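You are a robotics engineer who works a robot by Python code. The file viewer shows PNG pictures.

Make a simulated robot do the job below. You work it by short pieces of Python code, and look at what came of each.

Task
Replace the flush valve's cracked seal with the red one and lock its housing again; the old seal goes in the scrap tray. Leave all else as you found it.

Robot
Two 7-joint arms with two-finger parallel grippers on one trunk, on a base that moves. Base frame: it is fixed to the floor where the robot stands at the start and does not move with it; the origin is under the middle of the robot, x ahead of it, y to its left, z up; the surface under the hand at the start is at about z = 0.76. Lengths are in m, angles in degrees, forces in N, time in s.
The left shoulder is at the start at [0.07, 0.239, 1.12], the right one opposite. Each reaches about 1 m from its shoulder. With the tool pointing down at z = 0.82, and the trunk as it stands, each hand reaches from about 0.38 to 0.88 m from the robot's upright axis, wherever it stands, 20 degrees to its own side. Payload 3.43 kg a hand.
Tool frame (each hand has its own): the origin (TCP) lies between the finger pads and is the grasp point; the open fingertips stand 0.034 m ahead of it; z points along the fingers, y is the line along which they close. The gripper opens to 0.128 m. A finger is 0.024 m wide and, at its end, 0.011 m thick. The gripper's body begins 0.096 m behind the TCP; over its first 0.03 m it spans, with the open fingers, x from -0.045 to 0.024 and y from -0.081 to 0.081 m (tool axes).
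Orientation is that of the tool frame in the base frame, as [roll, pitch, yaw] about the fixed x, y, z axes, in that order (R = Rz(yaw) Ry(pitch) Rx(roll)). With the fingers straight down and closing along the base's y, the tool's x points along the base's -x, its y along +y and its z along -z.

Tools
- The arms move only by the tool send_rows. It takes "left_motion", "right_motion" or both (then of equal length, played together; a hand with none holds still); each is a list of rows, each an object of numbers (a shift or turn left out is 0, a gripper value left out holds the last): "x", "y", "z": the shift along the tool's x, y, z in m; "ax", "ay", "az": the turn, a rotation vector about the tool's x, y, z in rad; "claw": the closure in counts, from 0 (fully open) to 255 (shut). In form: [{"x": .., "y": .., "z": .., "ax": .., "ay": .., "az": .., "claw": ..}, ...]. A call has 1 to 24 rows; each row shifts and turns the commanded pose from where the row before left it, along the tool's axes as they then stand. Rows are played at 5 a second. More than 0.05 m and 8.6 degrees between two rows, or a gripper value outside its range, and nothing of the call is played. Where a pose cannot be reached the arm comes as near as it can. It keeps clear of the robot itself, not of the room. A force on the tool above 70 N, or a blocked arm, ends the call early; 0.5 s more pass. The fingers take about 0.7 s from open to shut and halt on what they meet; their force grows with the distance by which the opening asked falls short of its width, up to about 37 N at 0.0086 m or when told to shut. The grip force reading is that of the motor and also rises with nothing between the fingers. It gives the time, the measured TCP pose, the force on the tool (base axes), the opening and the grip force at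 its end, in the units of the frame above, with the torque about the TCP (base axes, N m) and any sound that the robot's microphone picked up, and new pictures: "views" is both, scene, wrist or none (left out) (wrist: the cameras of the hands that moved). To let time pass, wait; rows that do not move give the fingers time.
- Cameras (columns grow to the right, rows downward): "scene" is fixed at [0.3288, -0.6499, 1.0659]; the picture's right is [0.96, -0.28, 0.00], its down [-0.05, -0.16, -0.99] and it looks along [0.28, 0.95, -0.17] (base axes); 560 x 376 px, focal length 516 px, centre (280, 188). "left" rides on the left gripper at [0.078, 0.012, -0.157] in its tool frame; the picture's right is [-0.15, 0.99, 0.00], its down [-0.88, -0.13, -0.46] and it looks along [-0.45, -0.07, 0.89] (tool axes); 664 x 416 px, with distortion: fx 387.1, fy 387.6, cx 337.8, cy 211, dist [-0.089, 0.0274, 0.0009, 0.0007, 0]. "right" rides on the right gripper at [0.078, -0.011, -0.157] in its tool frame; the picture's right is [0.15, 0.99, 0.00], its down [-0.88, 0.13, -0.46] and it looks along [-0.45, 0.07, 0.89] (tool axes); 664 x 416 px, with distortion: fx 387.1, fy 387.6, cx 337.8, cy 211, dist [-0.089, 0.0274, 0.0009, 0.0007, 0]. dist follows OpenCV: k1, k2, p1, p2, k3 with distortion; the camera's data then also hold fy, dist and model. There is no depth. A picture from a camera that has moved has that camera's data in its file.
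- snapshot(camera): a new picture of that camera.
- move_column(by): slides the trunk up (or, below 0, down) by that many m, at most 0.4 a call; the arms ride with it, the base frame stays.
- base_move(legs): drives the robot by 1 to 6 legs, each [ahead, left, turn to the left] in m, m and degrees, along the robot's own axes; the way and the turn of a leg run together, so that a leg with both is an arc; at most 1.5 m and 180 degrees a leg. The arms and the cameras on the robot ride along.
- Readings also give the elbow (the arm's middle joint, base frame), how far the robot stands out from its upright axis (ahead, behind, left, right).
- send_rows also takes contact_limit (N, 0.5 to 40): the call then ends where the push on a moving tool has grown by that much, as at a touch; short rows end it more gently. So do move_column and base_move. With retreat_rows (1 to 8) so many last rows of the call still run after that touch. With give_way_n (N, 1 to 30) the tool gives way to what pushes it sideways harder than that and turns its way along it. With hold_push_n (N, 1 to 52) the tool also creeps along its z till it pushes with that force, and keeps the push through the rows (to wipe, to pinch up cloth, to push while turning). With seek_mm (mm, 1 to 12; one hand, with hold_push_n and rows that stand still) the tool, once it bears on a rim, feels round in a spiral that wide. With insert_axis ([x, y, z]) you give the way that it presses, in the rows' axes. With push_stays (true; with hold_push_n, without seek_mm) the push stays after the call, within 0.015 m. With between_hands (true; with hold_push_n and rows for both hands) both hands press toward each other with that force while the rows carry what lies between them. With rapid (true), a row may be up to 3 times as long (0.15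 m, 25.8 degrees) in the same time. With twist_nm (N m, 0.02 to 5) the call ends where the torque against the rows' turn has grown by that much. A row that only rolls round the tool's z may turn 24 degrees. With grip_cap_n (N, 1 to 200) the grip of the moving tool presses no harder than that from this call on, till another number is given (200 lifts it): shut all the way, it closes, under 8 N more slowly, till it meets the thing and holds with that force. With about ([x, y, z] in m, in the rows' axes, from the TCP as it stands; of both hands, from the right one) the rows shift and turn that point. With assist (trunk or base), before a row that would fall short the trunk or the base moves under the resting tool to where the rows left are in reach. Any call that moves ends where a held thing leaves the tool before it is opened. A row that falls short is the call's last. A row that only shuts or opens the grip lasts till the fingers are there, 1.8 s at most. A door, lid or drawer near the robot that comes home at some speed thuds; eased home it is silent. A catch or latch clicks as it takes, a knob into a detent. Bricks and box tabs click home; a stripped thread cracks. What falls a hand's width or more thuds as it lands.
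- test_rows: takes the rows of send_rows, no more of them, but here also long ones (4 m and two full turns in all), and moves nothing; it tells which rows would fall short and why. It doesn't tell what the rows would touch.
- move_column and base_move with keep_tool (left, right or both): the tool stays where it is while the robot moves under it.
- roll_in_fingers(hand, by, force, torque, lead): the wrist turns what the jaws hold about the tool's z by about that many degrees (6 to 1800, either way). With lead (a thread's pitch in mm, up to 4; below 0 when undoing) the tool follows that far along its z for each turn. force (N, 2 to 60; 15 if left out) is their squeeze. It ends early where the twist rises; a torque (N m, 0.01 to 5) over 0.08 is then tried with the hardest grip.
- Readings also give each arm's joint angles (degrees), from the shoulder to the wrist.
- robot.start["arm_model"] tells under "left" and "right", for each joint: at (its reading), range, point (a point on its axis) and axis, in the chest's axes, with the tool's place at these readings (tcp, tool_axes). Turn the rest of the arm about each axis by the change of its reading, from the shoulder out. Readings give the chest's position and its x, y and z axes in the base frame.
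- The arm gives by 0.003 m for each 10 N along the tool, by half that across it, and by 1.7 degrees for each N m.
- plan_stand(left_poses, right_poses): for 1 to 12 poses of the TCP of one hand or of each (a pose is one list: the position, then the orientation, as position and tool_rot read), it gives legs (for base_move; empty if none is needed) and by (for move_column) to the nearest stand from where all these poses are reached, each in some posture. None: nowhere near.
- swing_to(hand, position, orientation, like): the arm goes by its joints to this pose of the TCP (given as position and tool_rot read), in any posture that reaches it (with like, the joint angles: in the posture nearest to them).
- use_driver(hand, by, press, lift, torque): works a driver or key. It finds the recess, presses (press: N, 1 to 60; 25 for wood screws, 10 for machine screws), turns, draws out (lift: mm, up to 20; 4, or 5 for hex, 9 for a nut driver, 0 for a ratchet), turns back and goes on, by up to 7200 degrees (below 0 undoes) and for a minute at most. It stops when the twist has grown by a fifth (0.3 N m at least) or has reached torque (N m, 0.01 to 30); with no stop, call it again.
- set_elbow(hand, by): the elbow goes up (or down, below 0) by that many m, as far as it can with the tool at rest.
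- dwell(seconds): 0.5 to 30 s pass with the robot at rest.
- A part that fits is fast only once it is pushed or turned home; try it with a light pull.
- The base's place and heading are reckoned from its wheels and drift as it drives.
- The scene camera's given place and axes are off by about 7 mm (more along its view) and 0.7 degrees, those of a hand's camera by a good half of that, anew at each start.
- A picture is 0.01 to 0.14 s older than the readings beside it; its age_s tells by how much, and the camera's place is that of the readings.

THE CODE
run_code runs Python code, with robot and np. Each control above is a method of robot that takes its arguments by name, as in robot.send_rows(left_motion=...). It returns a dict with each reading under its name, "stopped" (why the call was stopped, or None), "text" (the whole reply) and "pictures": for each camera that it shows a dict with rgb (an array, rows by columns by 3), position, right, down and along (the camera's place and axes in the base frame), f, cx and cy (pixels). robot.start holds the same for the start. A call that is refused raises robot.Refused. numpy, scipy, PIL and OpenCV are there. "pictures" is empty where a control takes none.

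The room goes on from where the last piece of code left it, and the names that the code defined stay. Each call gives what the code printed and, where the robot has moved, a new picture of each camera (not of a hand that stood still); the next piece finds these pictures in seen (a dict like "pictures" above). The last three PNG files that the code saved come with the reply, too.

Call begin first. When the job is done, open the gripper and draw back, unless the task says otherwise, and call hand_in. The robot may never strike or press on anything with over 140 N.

Request:
begin()

```text
The code runs in /workdir/runs/start0.
t: 0.0
left_position: [0.6353, 0.3725, 1.0492]
left_tool_rot: [-179.9, -0.1, -179.8]
left_force: [-0.5, 0.0, 0.2]
left_moment: [-0.04, -0.01, 0.01]
left_grip_width: 0.128
left_gripper_force: 0.0
left_joint angles: [92.1, 48.5, -66.2, 87.7, 90.4, -115.3, 39.7]
left_elbow: [0.3748, 0.5406, 1.1417]
right_position: [0.4856, -0.1892, 0.9708]
right_tool_rot: [180.0, -0.1, 180.0]
right_force: [-0.1, -1.0, 0.0]
right_moment: [-0.01, 0.01, 0.01]
right_grip_width: 0.1281
right_gripper_force: 0.1
right_joint angles: [99.1, 44.2, -86.1, 124.1, 101.1, -94.8, 80.6]
right_elbow: [0.3944, -0.5157, 1.1742]
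trunk travel left (down, up): [-0.6, 0.34]
robot x, y, heading: [-0.001, -0.0008, 0.2]
stands out: [0.694, 0.299, 0.624, 0.585]
chest position: [0.0043, 0.0009, 1.1201]
chest axes: [[1.0, 0.0, -0.0042], [0.0, 1.0, -0.0004], [0.0042, 0.0004, 1.0]]
at 0 s; pictures: scene, right, left
```

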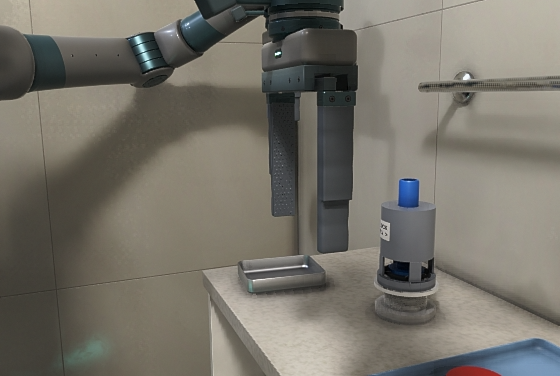

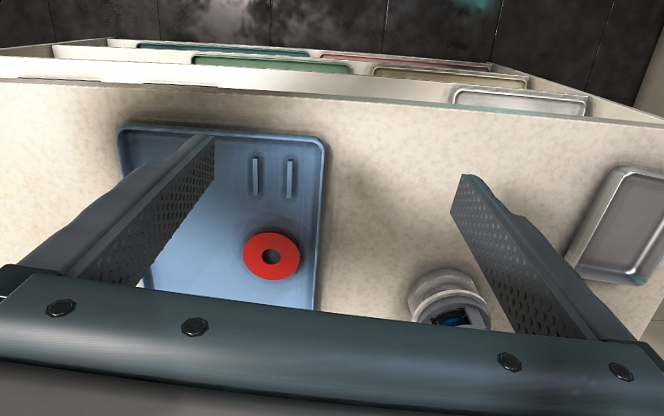

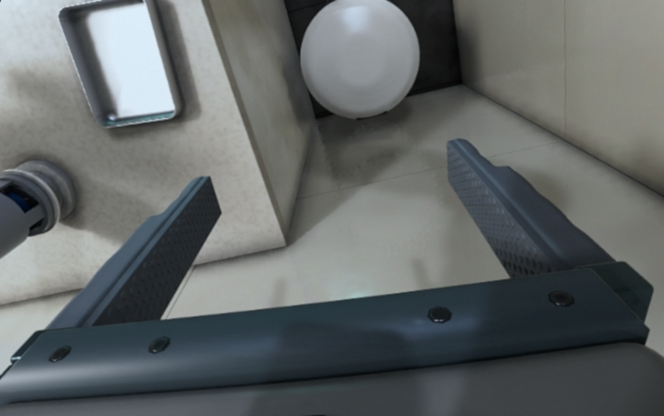

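```python
from PIL import Image
import cv2, json
s=robot.start
print(s.keys())
print(s['text'])
for k,p in s['pictures'].items():
    print(k,{a:(b if a!='rgb' else b.shape) for a,b in p.items()})
print(s['arm_model'])
def zoom(p,box,sc,name):
    im=Image.fromarray(p['rgb']).crop(box)
    im=im.resize((int(im.width*sc),int(im.height*sc)),Image.BICUBIC); im.save(name)
zoom(s['pictures']['scene'],(340,160,480,340),6,'a.png')
zoom(s['pictures']['right'],(100,100,520,340),3,'b.png')
```

```text
dict_keys(['stopped', 'text', 't', 'left_position', 'left_tool_rot', 'left_force', 'left_moment', 'left_grip_width', 'left_gripper_force', 'left_joint angles', 'left_elbow', 'right_position', 'right_tool_rot', 'right_force', 'right_moment', 'right_grip_width', 'right_gripper_force', 'right_joint angles', 'right_elbow', 'trunk travel left (down, up)', 'robot x, y, heading', 'stands out', 'chest position', 'chest axes', 'pictures', 'arm_model'])
t: 0.0
left_position: [0.6353, 0.3725, 1.0492]
left_tool_rot: [-179.9, -0.1, -179.8]
left_force: [-0.5, 0.0, 0.2]
left_moment: [-0.04, -0.01, 0.01]
left_grip_width: 0.128
left_gripper_force: 0.0
left_joint angles: [92.1, 48.5, -66.2, 87.7, 90.4, -115.3, 39.7]
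left_elbow: [0.3748, 0.5406, 1.1417]
right_position: [0.4856, -0.1892, 0.9708]
right_tool_rot: [180.0, -0.1, 180.0]
right_force: [-0.1, -1.0, 0.0]
right_moment: [-0.01, 0.01, 0.01]
right_grip_width: 0.1281
right_gripper_force: 0.1
right_joint angles: [99.1, 44.2, -86.1, 124.1, 101.1, -94.8, 80.6]
right_elbow: [0.3944, -0.5157, 1.1742]
trunk travel left (down, up): [-0.6, 0.34]
robot x, y, heading: [-0.001, -0.0008, 0.2]
stands out: [0.694, 0.299, 0.624, 0.585]
chest position: [0.0043, 0.0009, 1.1201]
chest axes: [[1.0, 0.0, -0.0042], [0.0, 1.0, -0.0004], [0.0042, 0.0004, 1.0]]
scene {'position': array([ 0.3288, -0.6499,  1.0659]), 'right': array([ 0.9594, -0.2821,  0.    ]), 'down': array([-0.0484, -0.1647, -0.9851]), 'along': array([ 0.2779,  0.9451, -0.1717]), 'f': 516.5, 'cx': 280.0, 'cy': 188.0, 'age_s': 0.025, 'rgb': (376, 560, 3)}
right {'position': array([ 0.4094, -0.2007,  1.1287]), 'right': array([-0.147 ,  0.9891, -0.0018]), 'down': array([0.8809, 0.1317, 0.4547]), 'along': array([ 0.4499,  0.0652, -0.8907]), 'f': 387.1, 'cx': 337.8, 'cy': 211.0, 'fy': 387.6, 'dist': array([-0.089 ,  0.0274,  0.0009,  0.0007,  0.    ]), 'model': 'radial', 'age_s': 0.017, 'rgb': (416, 664, 3)}
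left {'position': array([0.5573, 0.3831, 1.206 ]), 'right': array([ 1.450e-01,  9.894e-01, -5.000e-04]), 'down': array([ 0.8811, -0.1289,  0.455 ]), 'along': array([ 0.4501, -0.0665, -0.8904]), 'f': 387.1, 'cx': 337.8, 'cy': 211.0, 'fy': 387.6, 'dist': array([-0.089 ,  0.0274,  0.0009,  0.0007,  0.    ]), 'model': 'radial', 'age_s': 0.034, 'rgb': (416, 664, 3)}
{'left': {'at': [92.12, 48.49, -66.22, 87.73, 90.36, -115.28, 39.66], 'range': [[-66.0, 170.0], [-23.0, 147.0], [-147.0, 147.0], [2.0, 144.0], [-164.0, 164.0], [-115.0, 115.0], [-172.0, 172.0]], 'point': [[0.0653, 0.1628, 0.0007], [0.0653, 0.239, 0.0007], [0.1504, 0.3352, 0.0043], [0.3708, 0.54, 0.0266], [0.4663, 0.5031, 0.0735], [0.6251, 0.3711, 0.1723], [0.6255, 0.3711, 0.1173]], 'axis': [[0.0, -1.0, -0.0004], [-0.0412, -0.0004, 0.9992], [-0.6622, -0.7488, -0.0276], [0.3394, -0.2669, -0.902], [-0.6937, 0.5766, -0.4317], [-0.6373, -0.7706, -0.005], [-0.0071, -0.0005, 1.0]], 'slides': [False, False, False, False, False, False, False], 'tcp': [0.6267, 0.3712, -0.0637], 'tool_axes': [[-1.0, -0.0012, -0.0071], [-0.0012, 1.0, 0.0005], [0.0071, 0.0005, -1.0]]}, 'right': {'at': [99.14, 44.17, -86.07, 124.07, 101.05, -94.77, 80.58], 'range': [[-66.0, 170.0], [-23.0, 147.0], [-147.0, 147.0], [2.0, 144.0], [-164.0, 164.0], [-115.0, 115.0], [-172.0, 172.0]], 'point': [[0.0653, -0.1638, 0.0006], [0.0653, -0.2399, 0.0005], [0.1563, -0.3295, 0.0155], [0.3905, -0.5151, 0.0564], [0.4395, -0.4149, 0.072], [0.4767, -0.1899, 0.0914], [0.4771, -0.1899, 0.0364]], 'axis': [[0.0, -1.0, -0.0004], [0.163, 0.0004, -0.9866], [0.7077, -0.6968, 0.1166], [-0.2097, -0.0496, 0.9765], [0.1623, 0.9831, 0.0848], [0.9865, -0.1635, 0.0073], [0.0074, 0.0004, -1.0]], 'slides': [False, False, False, False, False, False, False], 'tcp': [0.4784, -0.1898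, -0.1446], 'tool_axes': [[-1.0, -0.0001, -0.0074], [-0.0002, 1.0, 0.0004], [0.0074, 0.0004, -1.0]]}}
at 0 s; pictures: a.png, b.png
```

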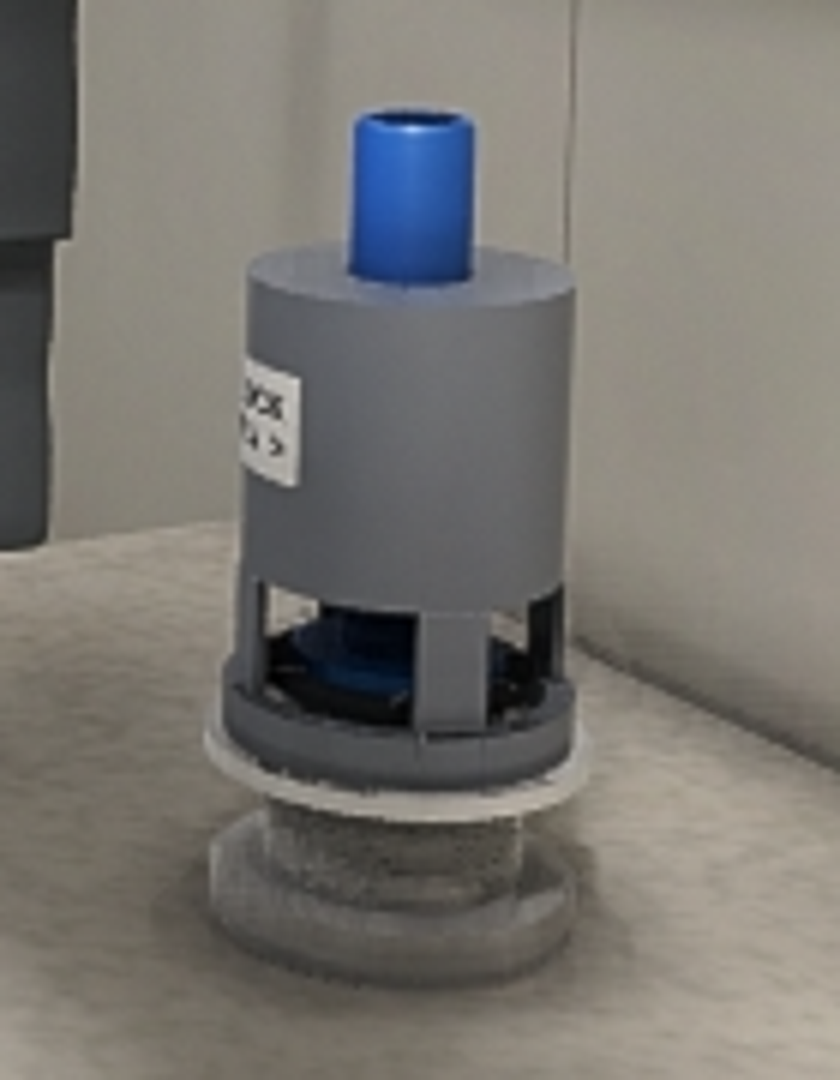

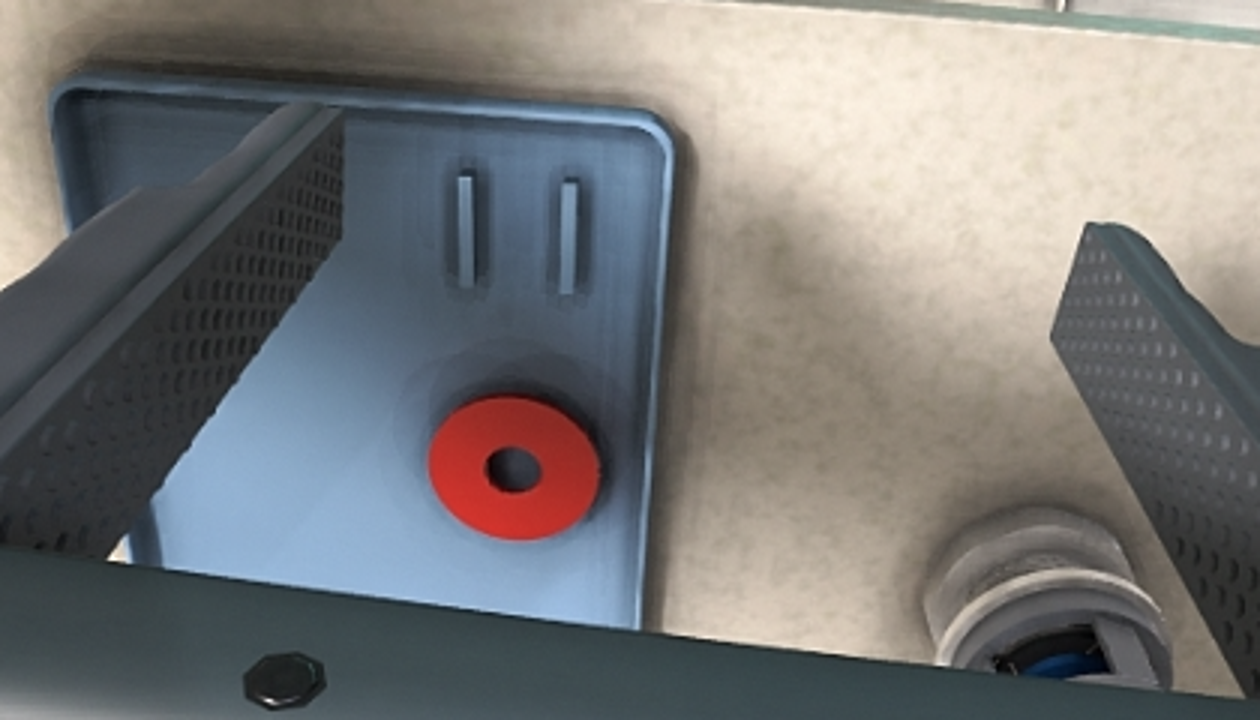

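```python
from scipy.spatial.transform import Rotation as Rot
np.set_printoptions(precision=4,suppress=True)
def ray(p,u,v):
    if 'dist' in p:
        K=np.array([[p['f'],0,p['cx']],[0,p['fy'],p['cy']],[0,0,1]])
        x,y=cv2.undistortPoints(np.array([[[u,v]]],float),K,np.array(p['dist'],float))[0,0]
    else:
        x,y=(u-p['cx'])/p['f'],(v-p['cy'])/p['f']
    d=x*np.array(p['right'])+y*np.array(p['down'])+np.array(p['along'])
    return np.array(p['position']),d/np.linalg.norm(d)
def onz(p,u,v,z):
    o,d=ray(p,u,v); return o+d*(z-o[2])/d[2]
def proj(p,P):
    P=np.atleast_2d(P)-np.array(p['position'])
    c=np.stack([P@np.array(p['right']),P@np.array(p['down']),P@np.array(p['along'])],1)
    if 'dist' in p:
        K=np.array([[p['f'],0,p['cx']],[0,p['fy'],p['cy']],[0,0,1]])
        return cv2.projectPoints(c,np.zeros(3),np.zeros(3),K,np.array(p['dist'],float))[0][:,0]
    return np.stack([c[:,0]/c[:,2]*p['f']+p['cx'],c[:,1]/c[:,2]*p['f']+p['cy']],1)
def tri(obs):
    A=np.zeros((3,3));b=np.zeros(3)
    rs=[ray(*o) for o in obs]
    for o,d in rs:
        M=np.eye(3)-np.outer(d,d);A+=M;b+=M@o
    X=np.linalg.solve(A,b)
    return X,[float(np.linalg.norm(np.cross(X-o,d))) for o,d in rs]
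P0=s['pictures']
print('valve base',onz(P0['scene'],405.5,311,0.76),onz(P0['right'],446,298,0.76),onz(P0['left'],45,195,0.76))
print('red',onz(P0['right'],271,256,0.77))
print('ribs',[onz(P0['right'],u,v,0.77) for u,v in [(255,158),(255,195),(290,160),(289,197)]])
print('tray',[onz(P0['right'],u,v,0.77) for u,v in [(118,125),(325,140),(315,308)]])
print('scrap',[onz(P0['left'],u,v,0.78) for u,v in [(100,128),(182,115),(155,0),(62,0)]])
print('scrap',[onz(P0['scene'],u,v,0.78) for u,v in [(237,262),(309,256),(326,272),(247,280)]])
print('counter corner',onz(P0['left'],286,246,0.76),onz(P0['scene'],203,271,0.76))
print('counter front',onz(P0['right'],0,82,0.76),onz(P0['right'],660,125,0.76))
for v in (180,208,258,283,290):
    o,d=ray(P0['scene'],409,v); t=(0-o[1])/d[1]; print(v,o+t*d)
```

```text
valve base [ 0.7049 -0.0195  0.76  ] [ 0.6939 -0.0256  0.76  ] [ 0.7025 -0.0316  0.76  ]
red [ 0.657  -0.2396  0.77  ]
ribs [array([ 0.545 , -0.2631,  0.77  ]), array([ 0.5849, -0.261 ,  0.77  ]), array([ 0.5422, -0.2289,  0.77  ]), array([ 0.5821, -0.2262,  0.77  ])]
tray [array([ 0.5299, -0.3976,  0.77  ]), array([ 0.5172, -0.1977,  0.77  ]), array([ 0.7237, -0.1823,  0.77  ])]
scrap [array([0.6267, 0.0957, 0.78  ]), array([0.6283, 0.1964, 0.78  ]), array([0.5115, 0.2045, 0.78  ]), array([0.4941, 0.1089, 0.78  ])]
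scrap [array([0.5034, 0.2137, 0.78  ]), array([0.6375, 0.211 , 0.78  ]), array([0.635 , 0.1195, 0.78  ]), array([0.5001, 0.1191, 0.78  ])]
counter corner [0.8254 0.2723 0.76  ] [0.4466 0.2406 0.76  ]
counter front [ 0.5052 -0.5178  0.76  ] [0.4512 0.1328 0.76  ]
180 [0.7128 0.     0.95  ]
208 [0.7148 0.     0.9088]
258 [0.7184 0.     0.8332]
283 [0.7203 0.     0.7943]
290 [0.7208 0.     0.7833]
at 0 s; pictures: none, as the robot has not moved
```

```python
last=dict(robot.start)
def upd(r):
    for k,v in r.items():
        if k not in('pictures',): last[k]=v
    return r
def pose(h):
    return np.array(last[h+'_position'],float),Rot.from_euler('xyz',last[h+'_tool_rot'],degrees=True).as_matrix()
def Rz(a): return Rot.from_euler('z',a,degrees=True).as_matrix()
def Ry(a): return Rot.from_euler('y',a,degrees=True).as_matrix()
def Rx(a): return Rot.from_euler('x',a,degrees=True).as_matrix()
DOWN=np.diag([-1.,1,-1])
def ori(pitch=0,yaw=0,roll=0):
    # pitch: fingers lean from down toward +x; yaw about base z; roll about tool z
    return Rz(yaw)@Ry(-pitch)@DOWN@Rz(roll)
def eul(R): return [float(a) for a in Rot.from_matrix(R).as_euler('xyz',degrees=True)]
def mkrows(p0,R0,p1,R1,step=0.03,astep=7,n=None,claw=None):
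    rv=Rot.from_matrix(R0.T@R1).as_rotvec()
    if n is None: n=max(1,int(np.ceil(np.linalg.norm(p1-p0)/step)),int(np.ceil(np.degrees(np.linalg.norm(rv))/astep)))
    rows=[];R=R0.copy();dR=Rot.from_rotvec(rv/n).as_matrix()
    for i in range(n):
        d=R.T@((p1-p0)/n)
        r=dict(x=float(d[0]),y=float(d[1]),z=float(d[2]),ax=float(rv[0]/n),ay=float(rv[1]/n),az=float(rv[2]/n))
        if claw is not None: r['claw']=claw
        rows.append(r);R=R@dR
    return rows
def show(h,r=None):
    r=r or last
    print(h,'t',r['t'],'p',r[h+'_position'],'rot',r[h+'_tool_rot'],'F',r[h+'_force'],'M',r[h+'_moment'],'w',r[h+'_grip_width'],'gf',r[h+'_gripper_force'],'stop:',r.get('stopped'))
def extra(r):
    for l in r['text'].split('\n'):
        if l.split(':')[0] not in robot.start: print('   >',l)
def send(h,rows,quiet=False,**kw):
    for i in range(0,len(rows),24):
        r=upd(robot.send_rows(**{h+'_motion':rows[i:i+24]},**kw))
        if not quiet or r['stopped']: show(h,r); extra(r)
        if r['stopped']: break
    return r
def move(h,p=None,R=None,d=None,step=0.03,astep=7,claw=None,n=None,**kw):
    p0,R0=pose(h)
    p1=p0.copy() if p is None else np.array(p,float)
    if d is not None: p1=p1+np.array(d,float)
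    return send(h,mkrows(p0,R0,p1,R0 if R is None else R,step,astep,n,claw),**kw)
def test(h,p,R):
    p0,R0=pose(h)
    rows=mkrows(p0,R0,np.array(p,float),R)
    if len(rows)>24: rows=mkrows(p0,R0,np.array(p,float),R,n=24)
    print(robot.test_rows(**{h+'_motion':rows})['text'])
def snap(c):
    r=robot.snapshot(camera=c); return r['pictures'][c]
def J(h): print(h,last[h+'_joint angles'],last[h+'_elbow'])
test('right',[0.56,-0.03,0.96],ori(25))
r=move('right',[0.56,-0.03,0.96],ori(25)); J('right')
```

```text
every row is in reach
right t 2.5 p [0.5619, -0.0302, 0.9617] rot [-180.0, 24.9, 179.8] F [-0.3, 0.0, 0.1] M [0.02, -0.01, 0.0] w 0.1281 gf 0.0 stop: None
   > right joints allow a turn about the tool's z of: [80.0, -270.0]
right [99.0, 21.8, -90.6, 120.5, 73.8, -91.9, 98.7] [0.4767, -0.3682, 1.1847]
at 2 s; pictures: scene, right
```

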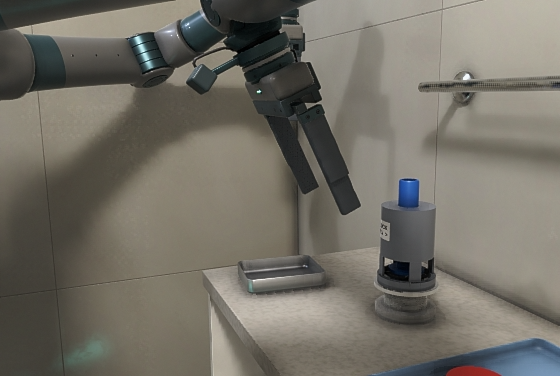

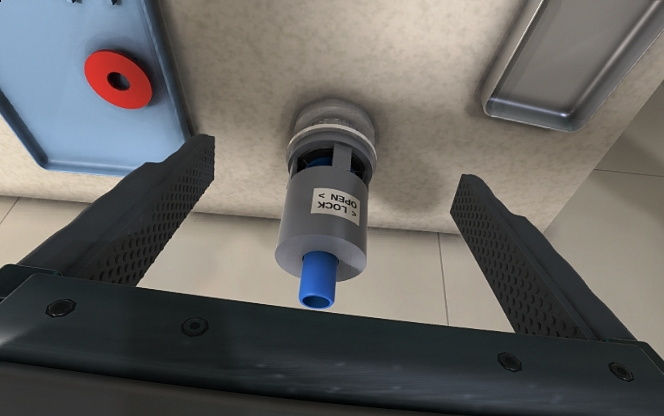

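```python
def zoom(p,box,sc,name,flip=False,gain=1.0,gamma=1.0):
    a=p['rgb'].astype(float)/255
    a=np.clip(a*gain,0,1)**gamma
    im=Image.fromarray((a*255).astype(np.uint8)).crop(box)
    im=im.resize((int(im.width*sc),int(im.height*sc)),Image.BICUBIC)
    if flip: im=im.rotate(180)
    im.save(name)
V1=seen['right']; S1=seen['scene']
zoom(V1,(250,80,410,320),4,'a.png',flip=True)
test('right',[0.60,-0.03,0.89],ori(40))
r=move('right',[0.60,-0.03,0.89],ori(40),views='wrist'); J('right')
V2=r['pictures']['right']
zoom(V2,(230,60,450,340),4,'b.png',flip=True,gamma=0.7)
```

```text
every row is in reach
right t 3.6 p [0.5983, -0.0274, 0.8884] rot [179.9, 40.0, -179.5] F [0.0, 0.3, -0.6] M [-0.01, -0.03, 0.0] w 0.1281 gf 0.1 stop: None
   > right joints allow a turn about the tool's z of: [100.0, -310.0]
right [92.2, 20.7, -100.8, 123.1, 46.9, -90.3, 105.5] [0.4825, -0.36, 1.1274]
at 4 s; pictures: scene, right, a.png, b.png
```

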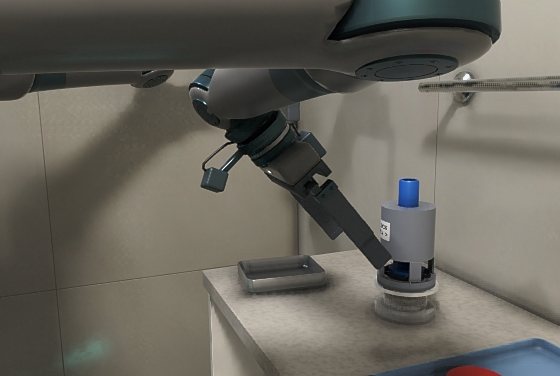

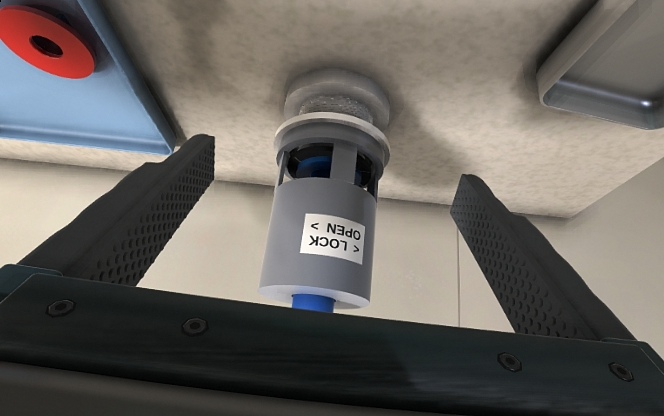

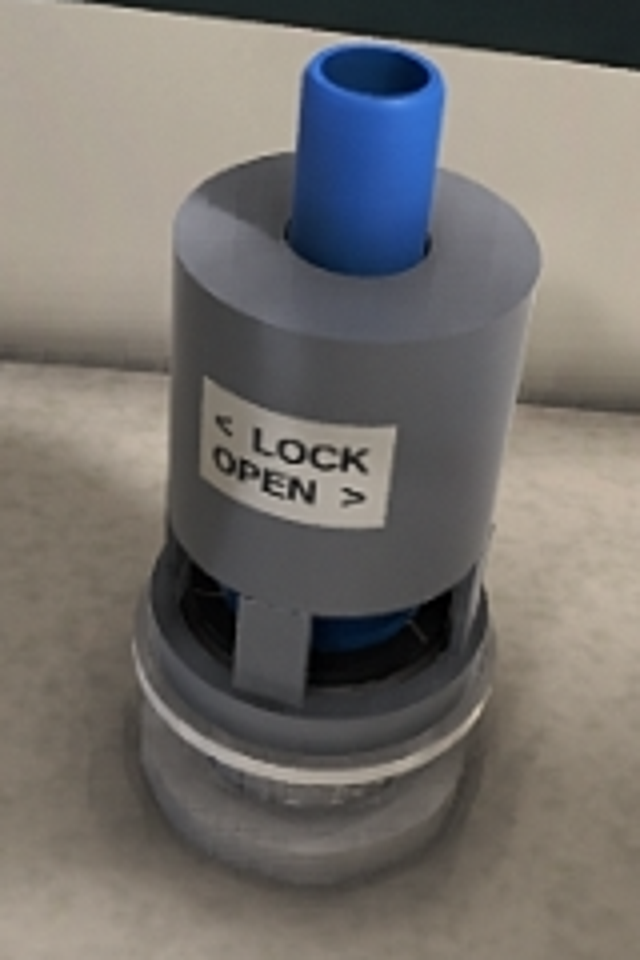

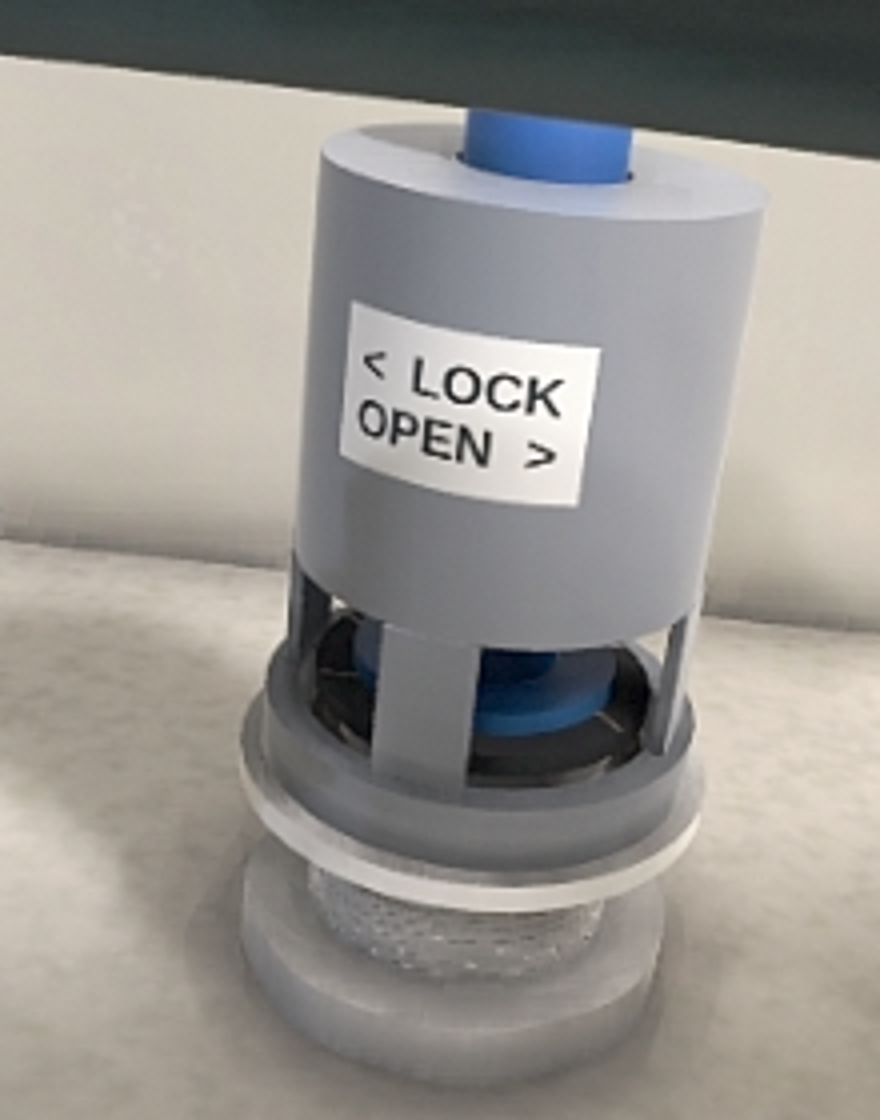

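```python
r=upd(robot.dwell(seconds=1.0)); show('right')
V2=snap('right')
shots=[]
def shot(h,tag):
    r=upd(robot.dwell(seconds=0.5))
    p=snap(h); p['tcp']=pose(h); p['tag']=tag; p['hand']=h; shots.append(p); show(h); return p
V2['tcp']=pose('right');V2['tag']='V2';V2['hand']='right';shots.append(V2)
r=move('right',[0.56,-0.10,0.90],ori(40))
r=move('right',[0.59,-0.24,0.84],ori(40)); J('right')
T1=shot('right','T1')
zoom(T1,(200,20,480,260),4,'b.png',flip=True,gamma=0.8)
```

```text
right t 4.6 p [0.5979, -0.0276, 0.8883] rot [179.9, 40.0, -179.5] F [0.2, 0.2, -0.4] M [0.0, 0.0, -0.01] w 0.1281 gf 0.1 stop: None
right t 5.7 p [0.5611, -0.0996, 0.9] rot [179.9, 40.0, -180.0] F [0.2, -0.6, 0.3] M [0.03, 0.01, 0.0] w 0.1281 gf 0.1 stop: None
   > right joints allow a turn about the tool's z of: [90.0, -310.0]
right t 7.6 p [0.5883, -0.2445, 0.8422] rot [-179.8, 40.5, 179.6] F [-0.5, -0.3, 0.2] M [0.01, 0.0, -0.01] w 0.1281 gf 0.0 stop: None
   > right joints allow a turn about the tool's z of: [180.0, -290.0]
right [91.4, 52.7, -109.4, 133.4, 35.9, -74.8, 93.4] [0.3545, -0.5606, 1.1128]
right t 8.1 p [0.5882, -0.2445, 0.8421] rot [-179.8, 40.5, 179.6] F [-0.3, 0.5, -0.1] M [0.0, 0.0, -0.05] w 0.1281 gf 0.0 stop: None
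at 8 s; pictures: scene, right, b.png
```

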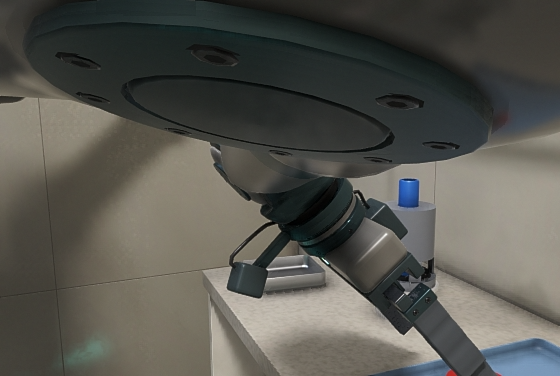

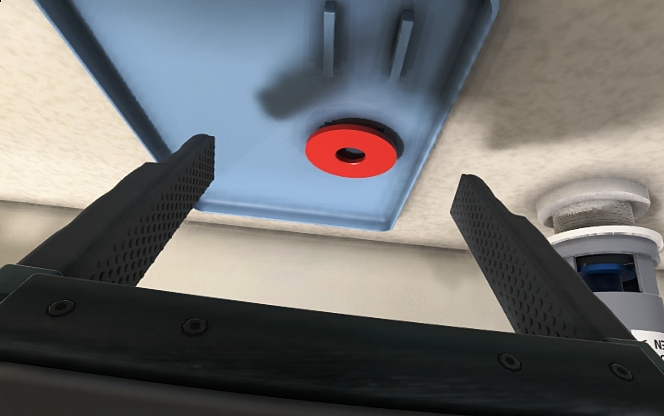

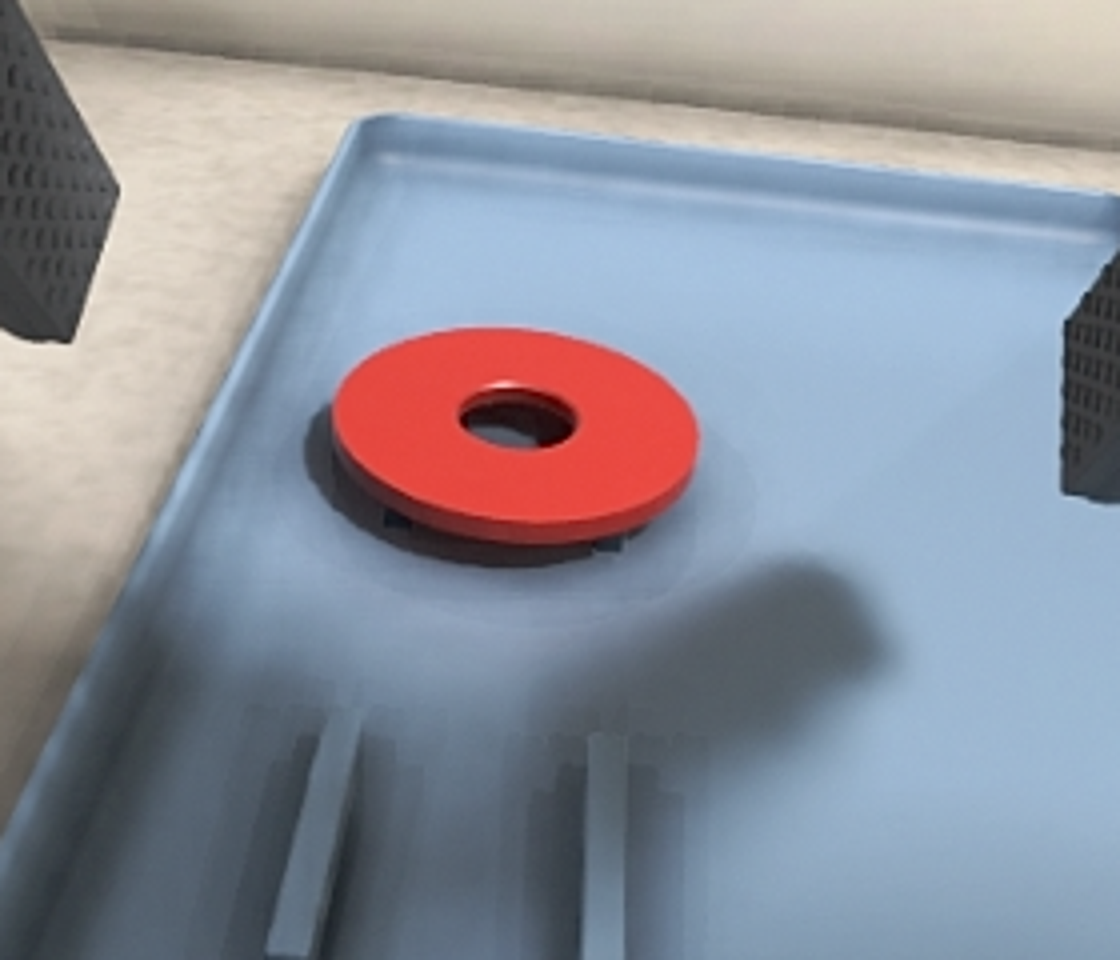

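```python
def goto(h,p,R,tol=0.0005,it=3,step=0.03,astep=7,**kw):
    r=move(h,p,R,step=step,astep=astep,quiet=True,**kw)
    if r['stopped']: return r
    for i in range(it):
        p0,R0=pose(h)
        e=np.linalg.norm(np.array(p)-p0); a=np.degrees(np.linalg.norm(Rot.from_matrix(R0.T@R).as_rotvec()))
        if e<tol and a<0.25: break
        rows=mkrows(p0,R0,np.array(p,float),R)+[dict(x=0)]
        r=send(h,rows,quiet=True)
        if r['stopped']: break
    show(h); return r
goto('right',[0.62,-0.24,0.90],ori(10)); T2=shot('right','T2'); J('right')
goto('right',[0.655,-0.24,0.85],ori(0)); T3=shot('right','T3'); J('right')
goto('right',[0.655,-0.24,0.86],ori(0,yaw=60)); T4=shot('right','T4'); J('right')
Image.fromarray(np.vstack([T2['rgb'],T3['rgb']])).save('a.png')
```

```text
right t 12.0 p [0.6208, -0.2391, 0.901] rot [179.8, 10.2, 179.9] F [-0.2, 0.0, -0.4] M [0.0, 0.02, 0.01] w 0.1281 gf 0.1 stop: None
right t 12.5 p [0.6208, -0.2391, 0.9009] rot [179.9, 10.2, 179.9] F [0.1, 0.4, 0.8] M [-0.02, 0.06, -0.02] w 0.1281 gf 0.0 stop: None
right [103.5, 44.8, -105.0, 108.7, 88.0, -77.0, 63.9] [0.3918, -0.5209, 1.178]
right t 15.3 p [0.655, -0.2421, 0.8512] rot [180.0, -0.2, 179.9] F [-0.6, 0.3, -0.1] M [0.0, 0.01, -0.01] w 0.1281 gf 0.1 stop: None
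right t 15.8 p [0.6549, -0.2422, 0.8514] rot [180.0, -0.2, 179.9] F [0.0, 0.1, -0.1] M [0.0, 0.01, -0.02] w 0.1281 gf 0.0 stop: None
right [97.0, 38.7, -105.4, 91.9, 95.2, -78.8, 52.1] [0.4218, -0.4833, 1.1508]
right t 19.9 p [0.6543, -0.2406, 0.8608] rot [179.8, -0.3, -120.1] F [0.2, 0.5, -0.2] M [-0.01, 0.01, 0.01] w 0.1281 gf 0.1 stop: None
right t 20.4 p [0.6544, -0.2404, 0.8607] rot [179.8, -0.3, -120.1] F [1.2, -0.1, 0.1] M [-0.04, 0.01, 0.01] w 0.1281 gf 0.0 stop: None
right [96.5, 38.7, -103.8, 92.0, 94.8, -80.3, -7.6] [0.4228, -0.4823, 1.157]
at 20 s; pictures: scene, right, a.png
```

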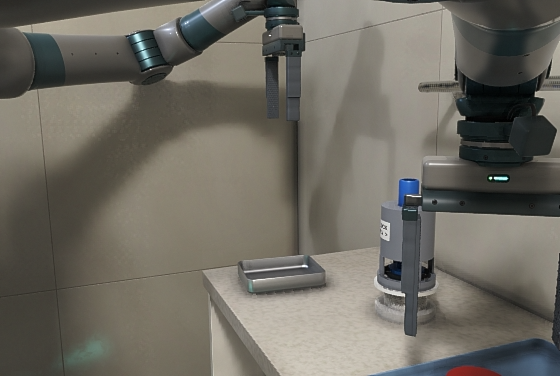

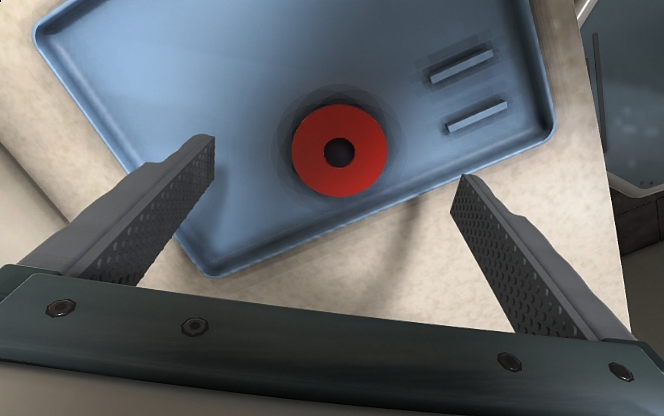

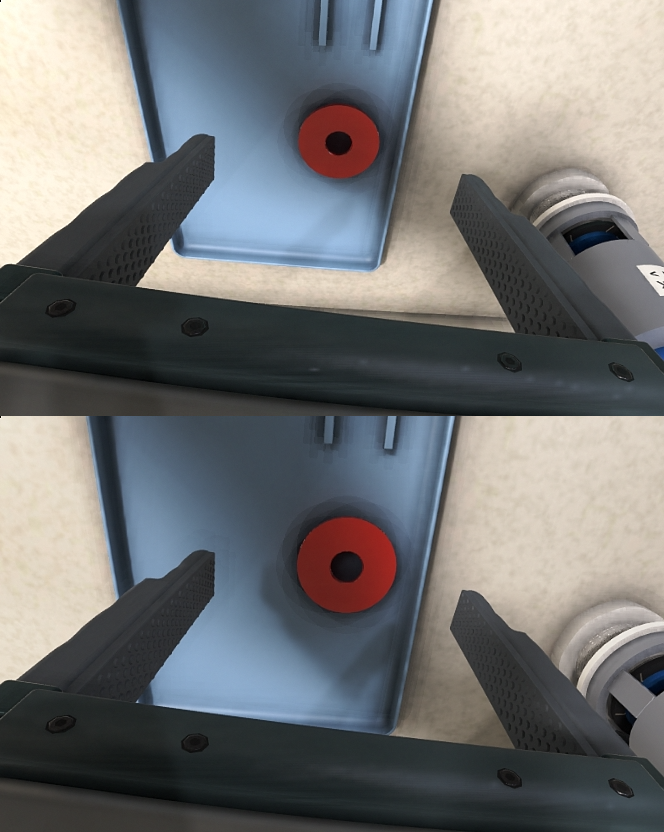

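```python
move('right',[0.655,-0.24,0.87],ori(0,yaw=130),quiet=True); T5=shot('right','T5'); J('right')
move('right',[0.655,-0.24,0.87],ori(0,yaw=30),quiet=True)
move('right',[0.655,-0.24,0.87],ori(0,yaw=-60),quiet=True); T6=shot('right','T6'); J('right')
move('right',[0.655,-0.24,0.87],ori(0,yaw=0),quiet=True); T7=shot('right','T7'); J('right')
for d in [(0,.001,0)]*4+[(0,-.001,0)]*4+[(.001,0,0)]*3+[(-.001,0,0)]*3:
    p0,R0=pose('right'); dd=R0.T@np.array(d)
    r=send('right',[dict(x=dd[0],y=dd[1],z=dd[2])],quiet=True); print(d,r['t'],r['right_position'],r['right_tool_rot'])
Image.fromarray(np.vstack([T5['rgb'],T6['rgb']])).save('a.png')
```

```text
right t 23.7 p [0.656, -0.2398, 0.8684] rot [-179.9, 0.1, -50.1] F [0.5, 0.2, -0.4] M [-0.01, -0.01, -0.04] w 0.1281 gf 0.1 stop: None
right [97.2, 39.0, -102.6, 92.2, 95.2, -81.4, -77.7] [0.42, -0.4852, 1.1537]
right t 30.5 p [0.6531, -0.2393, 0.8714] rot [-180.0, 0.1, 119.9] F [0.2, 0.4, 0.5] M [0.0, -0.04, -0.02] w 0.1281 gf 0.1 stop: None
right [101.2, 38.3, -108.9, 92.7, 98.2, -77.6, 112.1] [0.4199, -0.4769, 1.1781]
right t 33.3 p [0.6557, -0.2396, 0.87] rot [180.0, 0.0, 179.7] F [0.1, -0.6, 0.4] M [0.0, 0.02, 0.01] w 0.1281 gf 0.2 stop: None
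right [99.2, 38.6, -106.1, 92.3, 96.8, -79.3, 52.4] [0.4206, -0.4834, 1.1653]
(0, 0.001, 0) 33.5 [0.6557, -0.2395, 0.87] [180.0, 0.0, 179.7]
(0, 0.001, 0) 34.1 [0.6552, -0.2383, 0.8694] [180.0, 0.0, 179.7]
(0, 0.001, 0) 34.5 [0.6548, -0.2365, 0.869] [180.0, 0.0, 179.7]
(0, 0.001, 0) 35.1 [0.6551, -0.2351, 0.8695] [180.0, -0.1, 179.7]
(0, -0.001, 0) 35.6 [0.6551, -0.2368, 0.8692] [180.0, 0.0, 179.7]
(0, -0.001, 0) 36.1 [0.6546, -0.238, 0.8696] [180.0, -0.1, 179.7]
(0, -0.001, 0) 36.7 [0.6551, -0.2399, 0.8705] [180.0, 0.0, 179.7]
(0, -0.001, 0) 37.0 [0.655, -0.2396, 0.8705] [180.0, -0.1, 179.7]
(0.001, 0, 0) 37.4 [0.656, -0.2403, 0.8707] [180.0, 0.0, 179.7]
(0.001, 0, 0) 37.9 [0.657, -0.2386, 0.8685] [180.0, -0.1, 179.7]
(0.001, 0, 0) 38.4 [0.6587, -0.2393, 0.8678] [180.0, -0.1, 179.7]
(-0.001, 0, 0) 38.6 [0.6587, -0.2393, 0.8677] [180.0, -0.1, 179.7]
(-0.001, 0, 0) 39.2 [0.6553, -0.2397, 0.8674] [180.0, 0.0, 179.7]
(-0.001, 0, 0) 39.6 [0.654, -0.2397, 0.8681] [180.0, 0.0, 179.7]
at 40 s; pictures: scene, right, a.png
```

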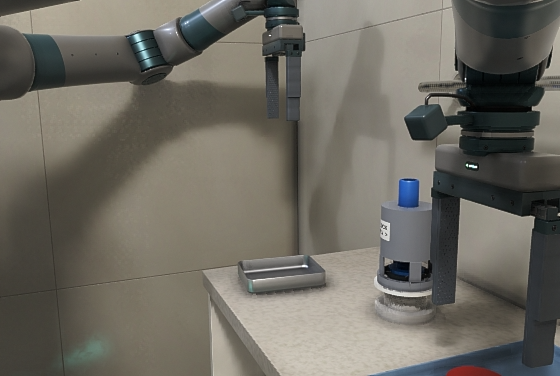

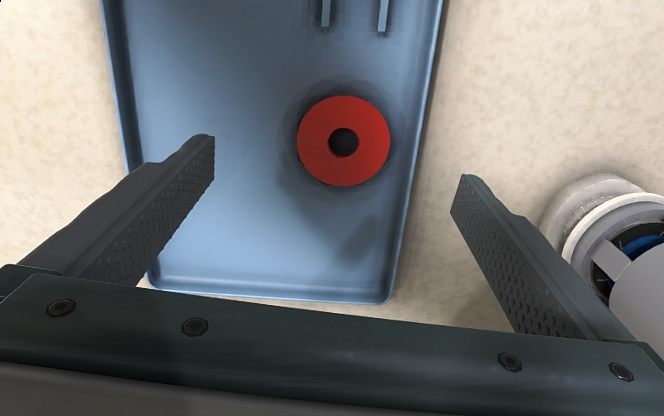

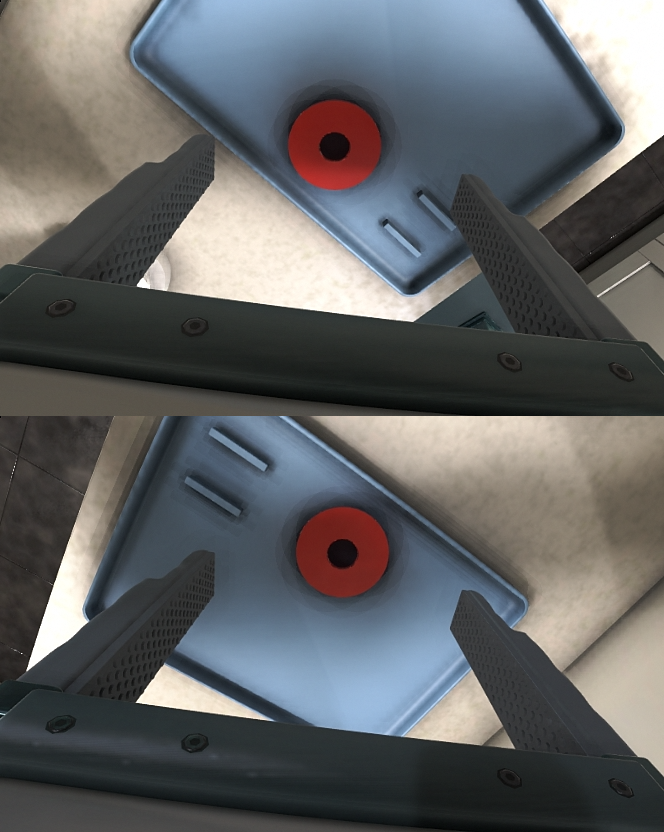

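```python
from scipy.optimize import least_squares
from scipy import ndimage as ndi
P0['right']['tcp']=(np.array(robot.start['right_position']),Rot.from_euler('xyz',robot.start['right_tool_rot'],degrees=True).as_matrix())
def corr(p,c):
    q=dict(p); Rc=np.stack([p['right'],p['down'],p['along']],1)
    q['position']=np.array(p['position'])+Rc@c[:3]
    Rn=Rc@Rot.from_rotvec(c[3:6]).as_matrix()
    q['right'],q['down'],q['along']=Rn.T
    return q
def undist(p,uv):
    K=np.array([[p['f'],0,p['cx']],[0,p['fy'],p['cy']],[0,0,1]])
    return cv2.undistortPoints(np.array(uv,float).reshape(-1,1,2),K,np.array(p['dist'],float))[:,0]
def rays(p,uv):
    uv=np.array(uv,float).reshape(-1,2)
    xy=undist(p,uv) if 'dist' in p else (uv-[p['cx'],p['cy']])/p['f']
    d=xy[:,:1]*np.array(p['right'])+xy[:,1:]*np.array(p['down'])+np.array(p['along'])
    return d/np.linalg.norm(d,axis=1,keepdims=True)
def redcont(p):
    a=p['rgb'].astype(float)
    s=(a[...,0]-0.5*(a[...,1]+a[...,2]))
    m=s>40
    lab,n=ndi.label(m); k=np.argmax(ndi.sum(m,lab,range(1,n+1)))+1; m=lab==k
    mf=ndi.binary_fill_holes(m); cy,cx=ndi.center_of_mass(mf)
    out=[]
    for th in np.radians(np.arange(0,360,6)):
        rr=np.arange(0,70,0.1); xs=cx+rr*np.cos(th); ys=cy+rr*np.sin(th)
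        v=ndi.map_coordinates(s,[ys,xs],order=1); mm=ndi.map_coordinates(mf.astype(float),[ys,xs],order=1)
        i=np.where(mm>0.5)[0][-1]
        hi=v[max(i-30,0):i-15].mean(); lo=v[i+20:i+35].mean()
        j=np.where(v[:i+30]>(hi+lo)/2)[0][-1]
        out.append((xs[j],ys[j]))
    return np.array(out)
views=[P0['right'],V1,T1,T2,T3,T4,T5,T6,T7]
views=[P0['right'],T1,T2,T3,T4,T5,T6,T7]
conts=[redcont(p) for p in views]
def discres(q,uv,c,r,t):
    d=rays(q,uv);o=q['position']
    ds=[]
    for z in np.linspace(c[2]-t,c[2],5):
        X=o+d*((z-o[2])/d[:,2:3]); ds.append(np.linalg.norm(X[:,:2]-c[:2],axis=1)-r)
    return np.min(ds,0)
def res(x,prior=True):
    out=[discres(corr(p,x[5:11]),uv,x[:3],x[3],x[4])*1000 for p,uv in zip(views,conts)]
    out.append(x[5:8]/0.003*1.5); out.append(x[8:11]/np.radians(0.4)*1.5)
    return np.concatenate(out)
x0=np.r_[0.657,-0.24,0.775,0.028,0.004,np.zeros(6)]
print('nominal',np.std(least_squares(lambda y:res(np.r_[y,np.zeros(6)]),x0[:5]).fun),least_squares(lambda y:res(np.r_[y,np.zeros(6)]),x0[:5]).x)
f=least_squares(res,x0,x_scale=1e-3);print(f.x,np.degrees(f.x[8:]),np.std(f.fun))
for p,uv in zip(views,conts):
    q=corr(p,f.x[5:11]); g=least_squares(lambda y:discres(q,uv,np.r_[y,f.x[2]],f.x[3],f.x[4])*1000,f.x[:2]); print(p.get('tag'),g.x,np.std(g.fun),np.mean(g.fun))
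CR=f.x[5:11].copy()
```

```text
nominal 1.2561980129682202 [ 0.6549 -0.2363  0.7752  0.0312  0.003 ]
[ 0.6554 -0.2355  0.7775  0.0302  0.0041 -0.0025 -0.002   0.0057 -0.0108
  0.0118 -0.0032] [-0.6166  0.6757 -0.1808] 0.6240088838754677
None [ 0.6554 -0.2354] 0.2885747697608547 -0.05515919537469941
T1 [ 0.6553 -0.2354] 0.8534314880506475 -0.005193153826648452
T2 [ 0.6553 -0.2367] 0.18257286431945838 -0.043347945499809123
T3 [ 0.6563 -0.2355] 0.12051272668028638 -0.008492921550597572
T4 [ 0.6553 -0.2355] 0.121796588801316 0.08451494014936763
T5 [ 0.6551 -0.2354] 0.12148903914743245 0.0005946594598461026
T6 [ 0.6556 -0.2351] 0.13921875234411604 0.02881162257347969
T7 [ 0.6545 -0.2349] 0.11910373284689584 -0.03029356495646973
at 40 s; pictures: none, as the robot has not moved
```

```python
from PIL import ImageDraw
def overlay(p,box,sc,name,pts=(),lines=(),flip=False,gamma=1.0,grid=0):
    a=(p['rgb'].astype(float)/255)**gamma
    im=Image.fromarray((a*255).astype(np.uint8)).crop(box)
    im=im.resize((int(im.width*sc),int(im.height*sc)),Image.BICUBIC); dr=ImageDraw.Draw(im)
    f=lambda uv:((uv[0]+0.5-box[0])*sc,(uv[1]+0.5-box[1])*sc)
    cols=['lime','yellow','cyan','magenta','orange','red','white']
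    if grid:
        for u in range(-(-box[0]//grid)*grid,box[2],grid):
            x=f((u,0))[0]; dr.line([(x,0),(x,10)],fill='yellow'); dr.text((x+2,10),str(u),fill='yellow')
        for v in range(-(-box[1]//grid)*grid,box[3],grid):
            y=f((0,v))[1]; dr.line([(0,y),(10,y)],fill='yellow'); dr.text((12,y-5),str(v),fill='yellow')
    for i,P in enumerate(pts):
        for uv in proj(p,P):
            x,y=f(uv); dr.ellipse([x-1.5,y-1.5,x+1.5,y+1.5],fill=cols[i%7])
    for i,P in enumerate(lines):
        dr.line([f(uv) for uv in proj(p,P)],fill=cols[i%7])
    if flip: im=im.rotate(180)
    if name: im.save(name)
    return im
def circ(c,r,n=48,R=np.eye(3)):
    t=np.linspace(0,2*np.pi,n+1); return np.array(c)+np.stack([r*np.cos(t),r*np.sin(t),0*t],1)@R.T
p=T7; pp,RR=p['tcp']
tips=np.array([[sx*0.012,sy*0.064,0.034] for sx in(-1,1) for sy in(-1,1)])@RR.T+pp
print(proj(p,tips),proj(corr(p,CR),tips))
q=corr(T7,CR)
a=overlay(q,(170,110,250,200),8,None,pts=[tips],grid=10,gamma=0.6); b=overlay(q,(430,150,510,240),8,None,pts=[tips],grid=10,gamma=0.6)
Image.fromarray(np.hstack([a,b])).save('a.png')
a=overlay(corr(T4,CR),(410,35,530,145),7,'b.png',grid=10)
a=overlay(corr(T6,CR),(170,0,290,110),7,'c.png',grid=10)
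```

```text
[[215.661  183.9656]
 [446.1433 214.4433]
 [216.0827 141.2731]
 [458.142  174.9693]] [[211.9713 182.4518]
 [448.5688 214.451 ]
 [212.4853 138.4195]
 [461.457  174.2411]]
at 40 s; pictures: a.png, b.png, c.png
```

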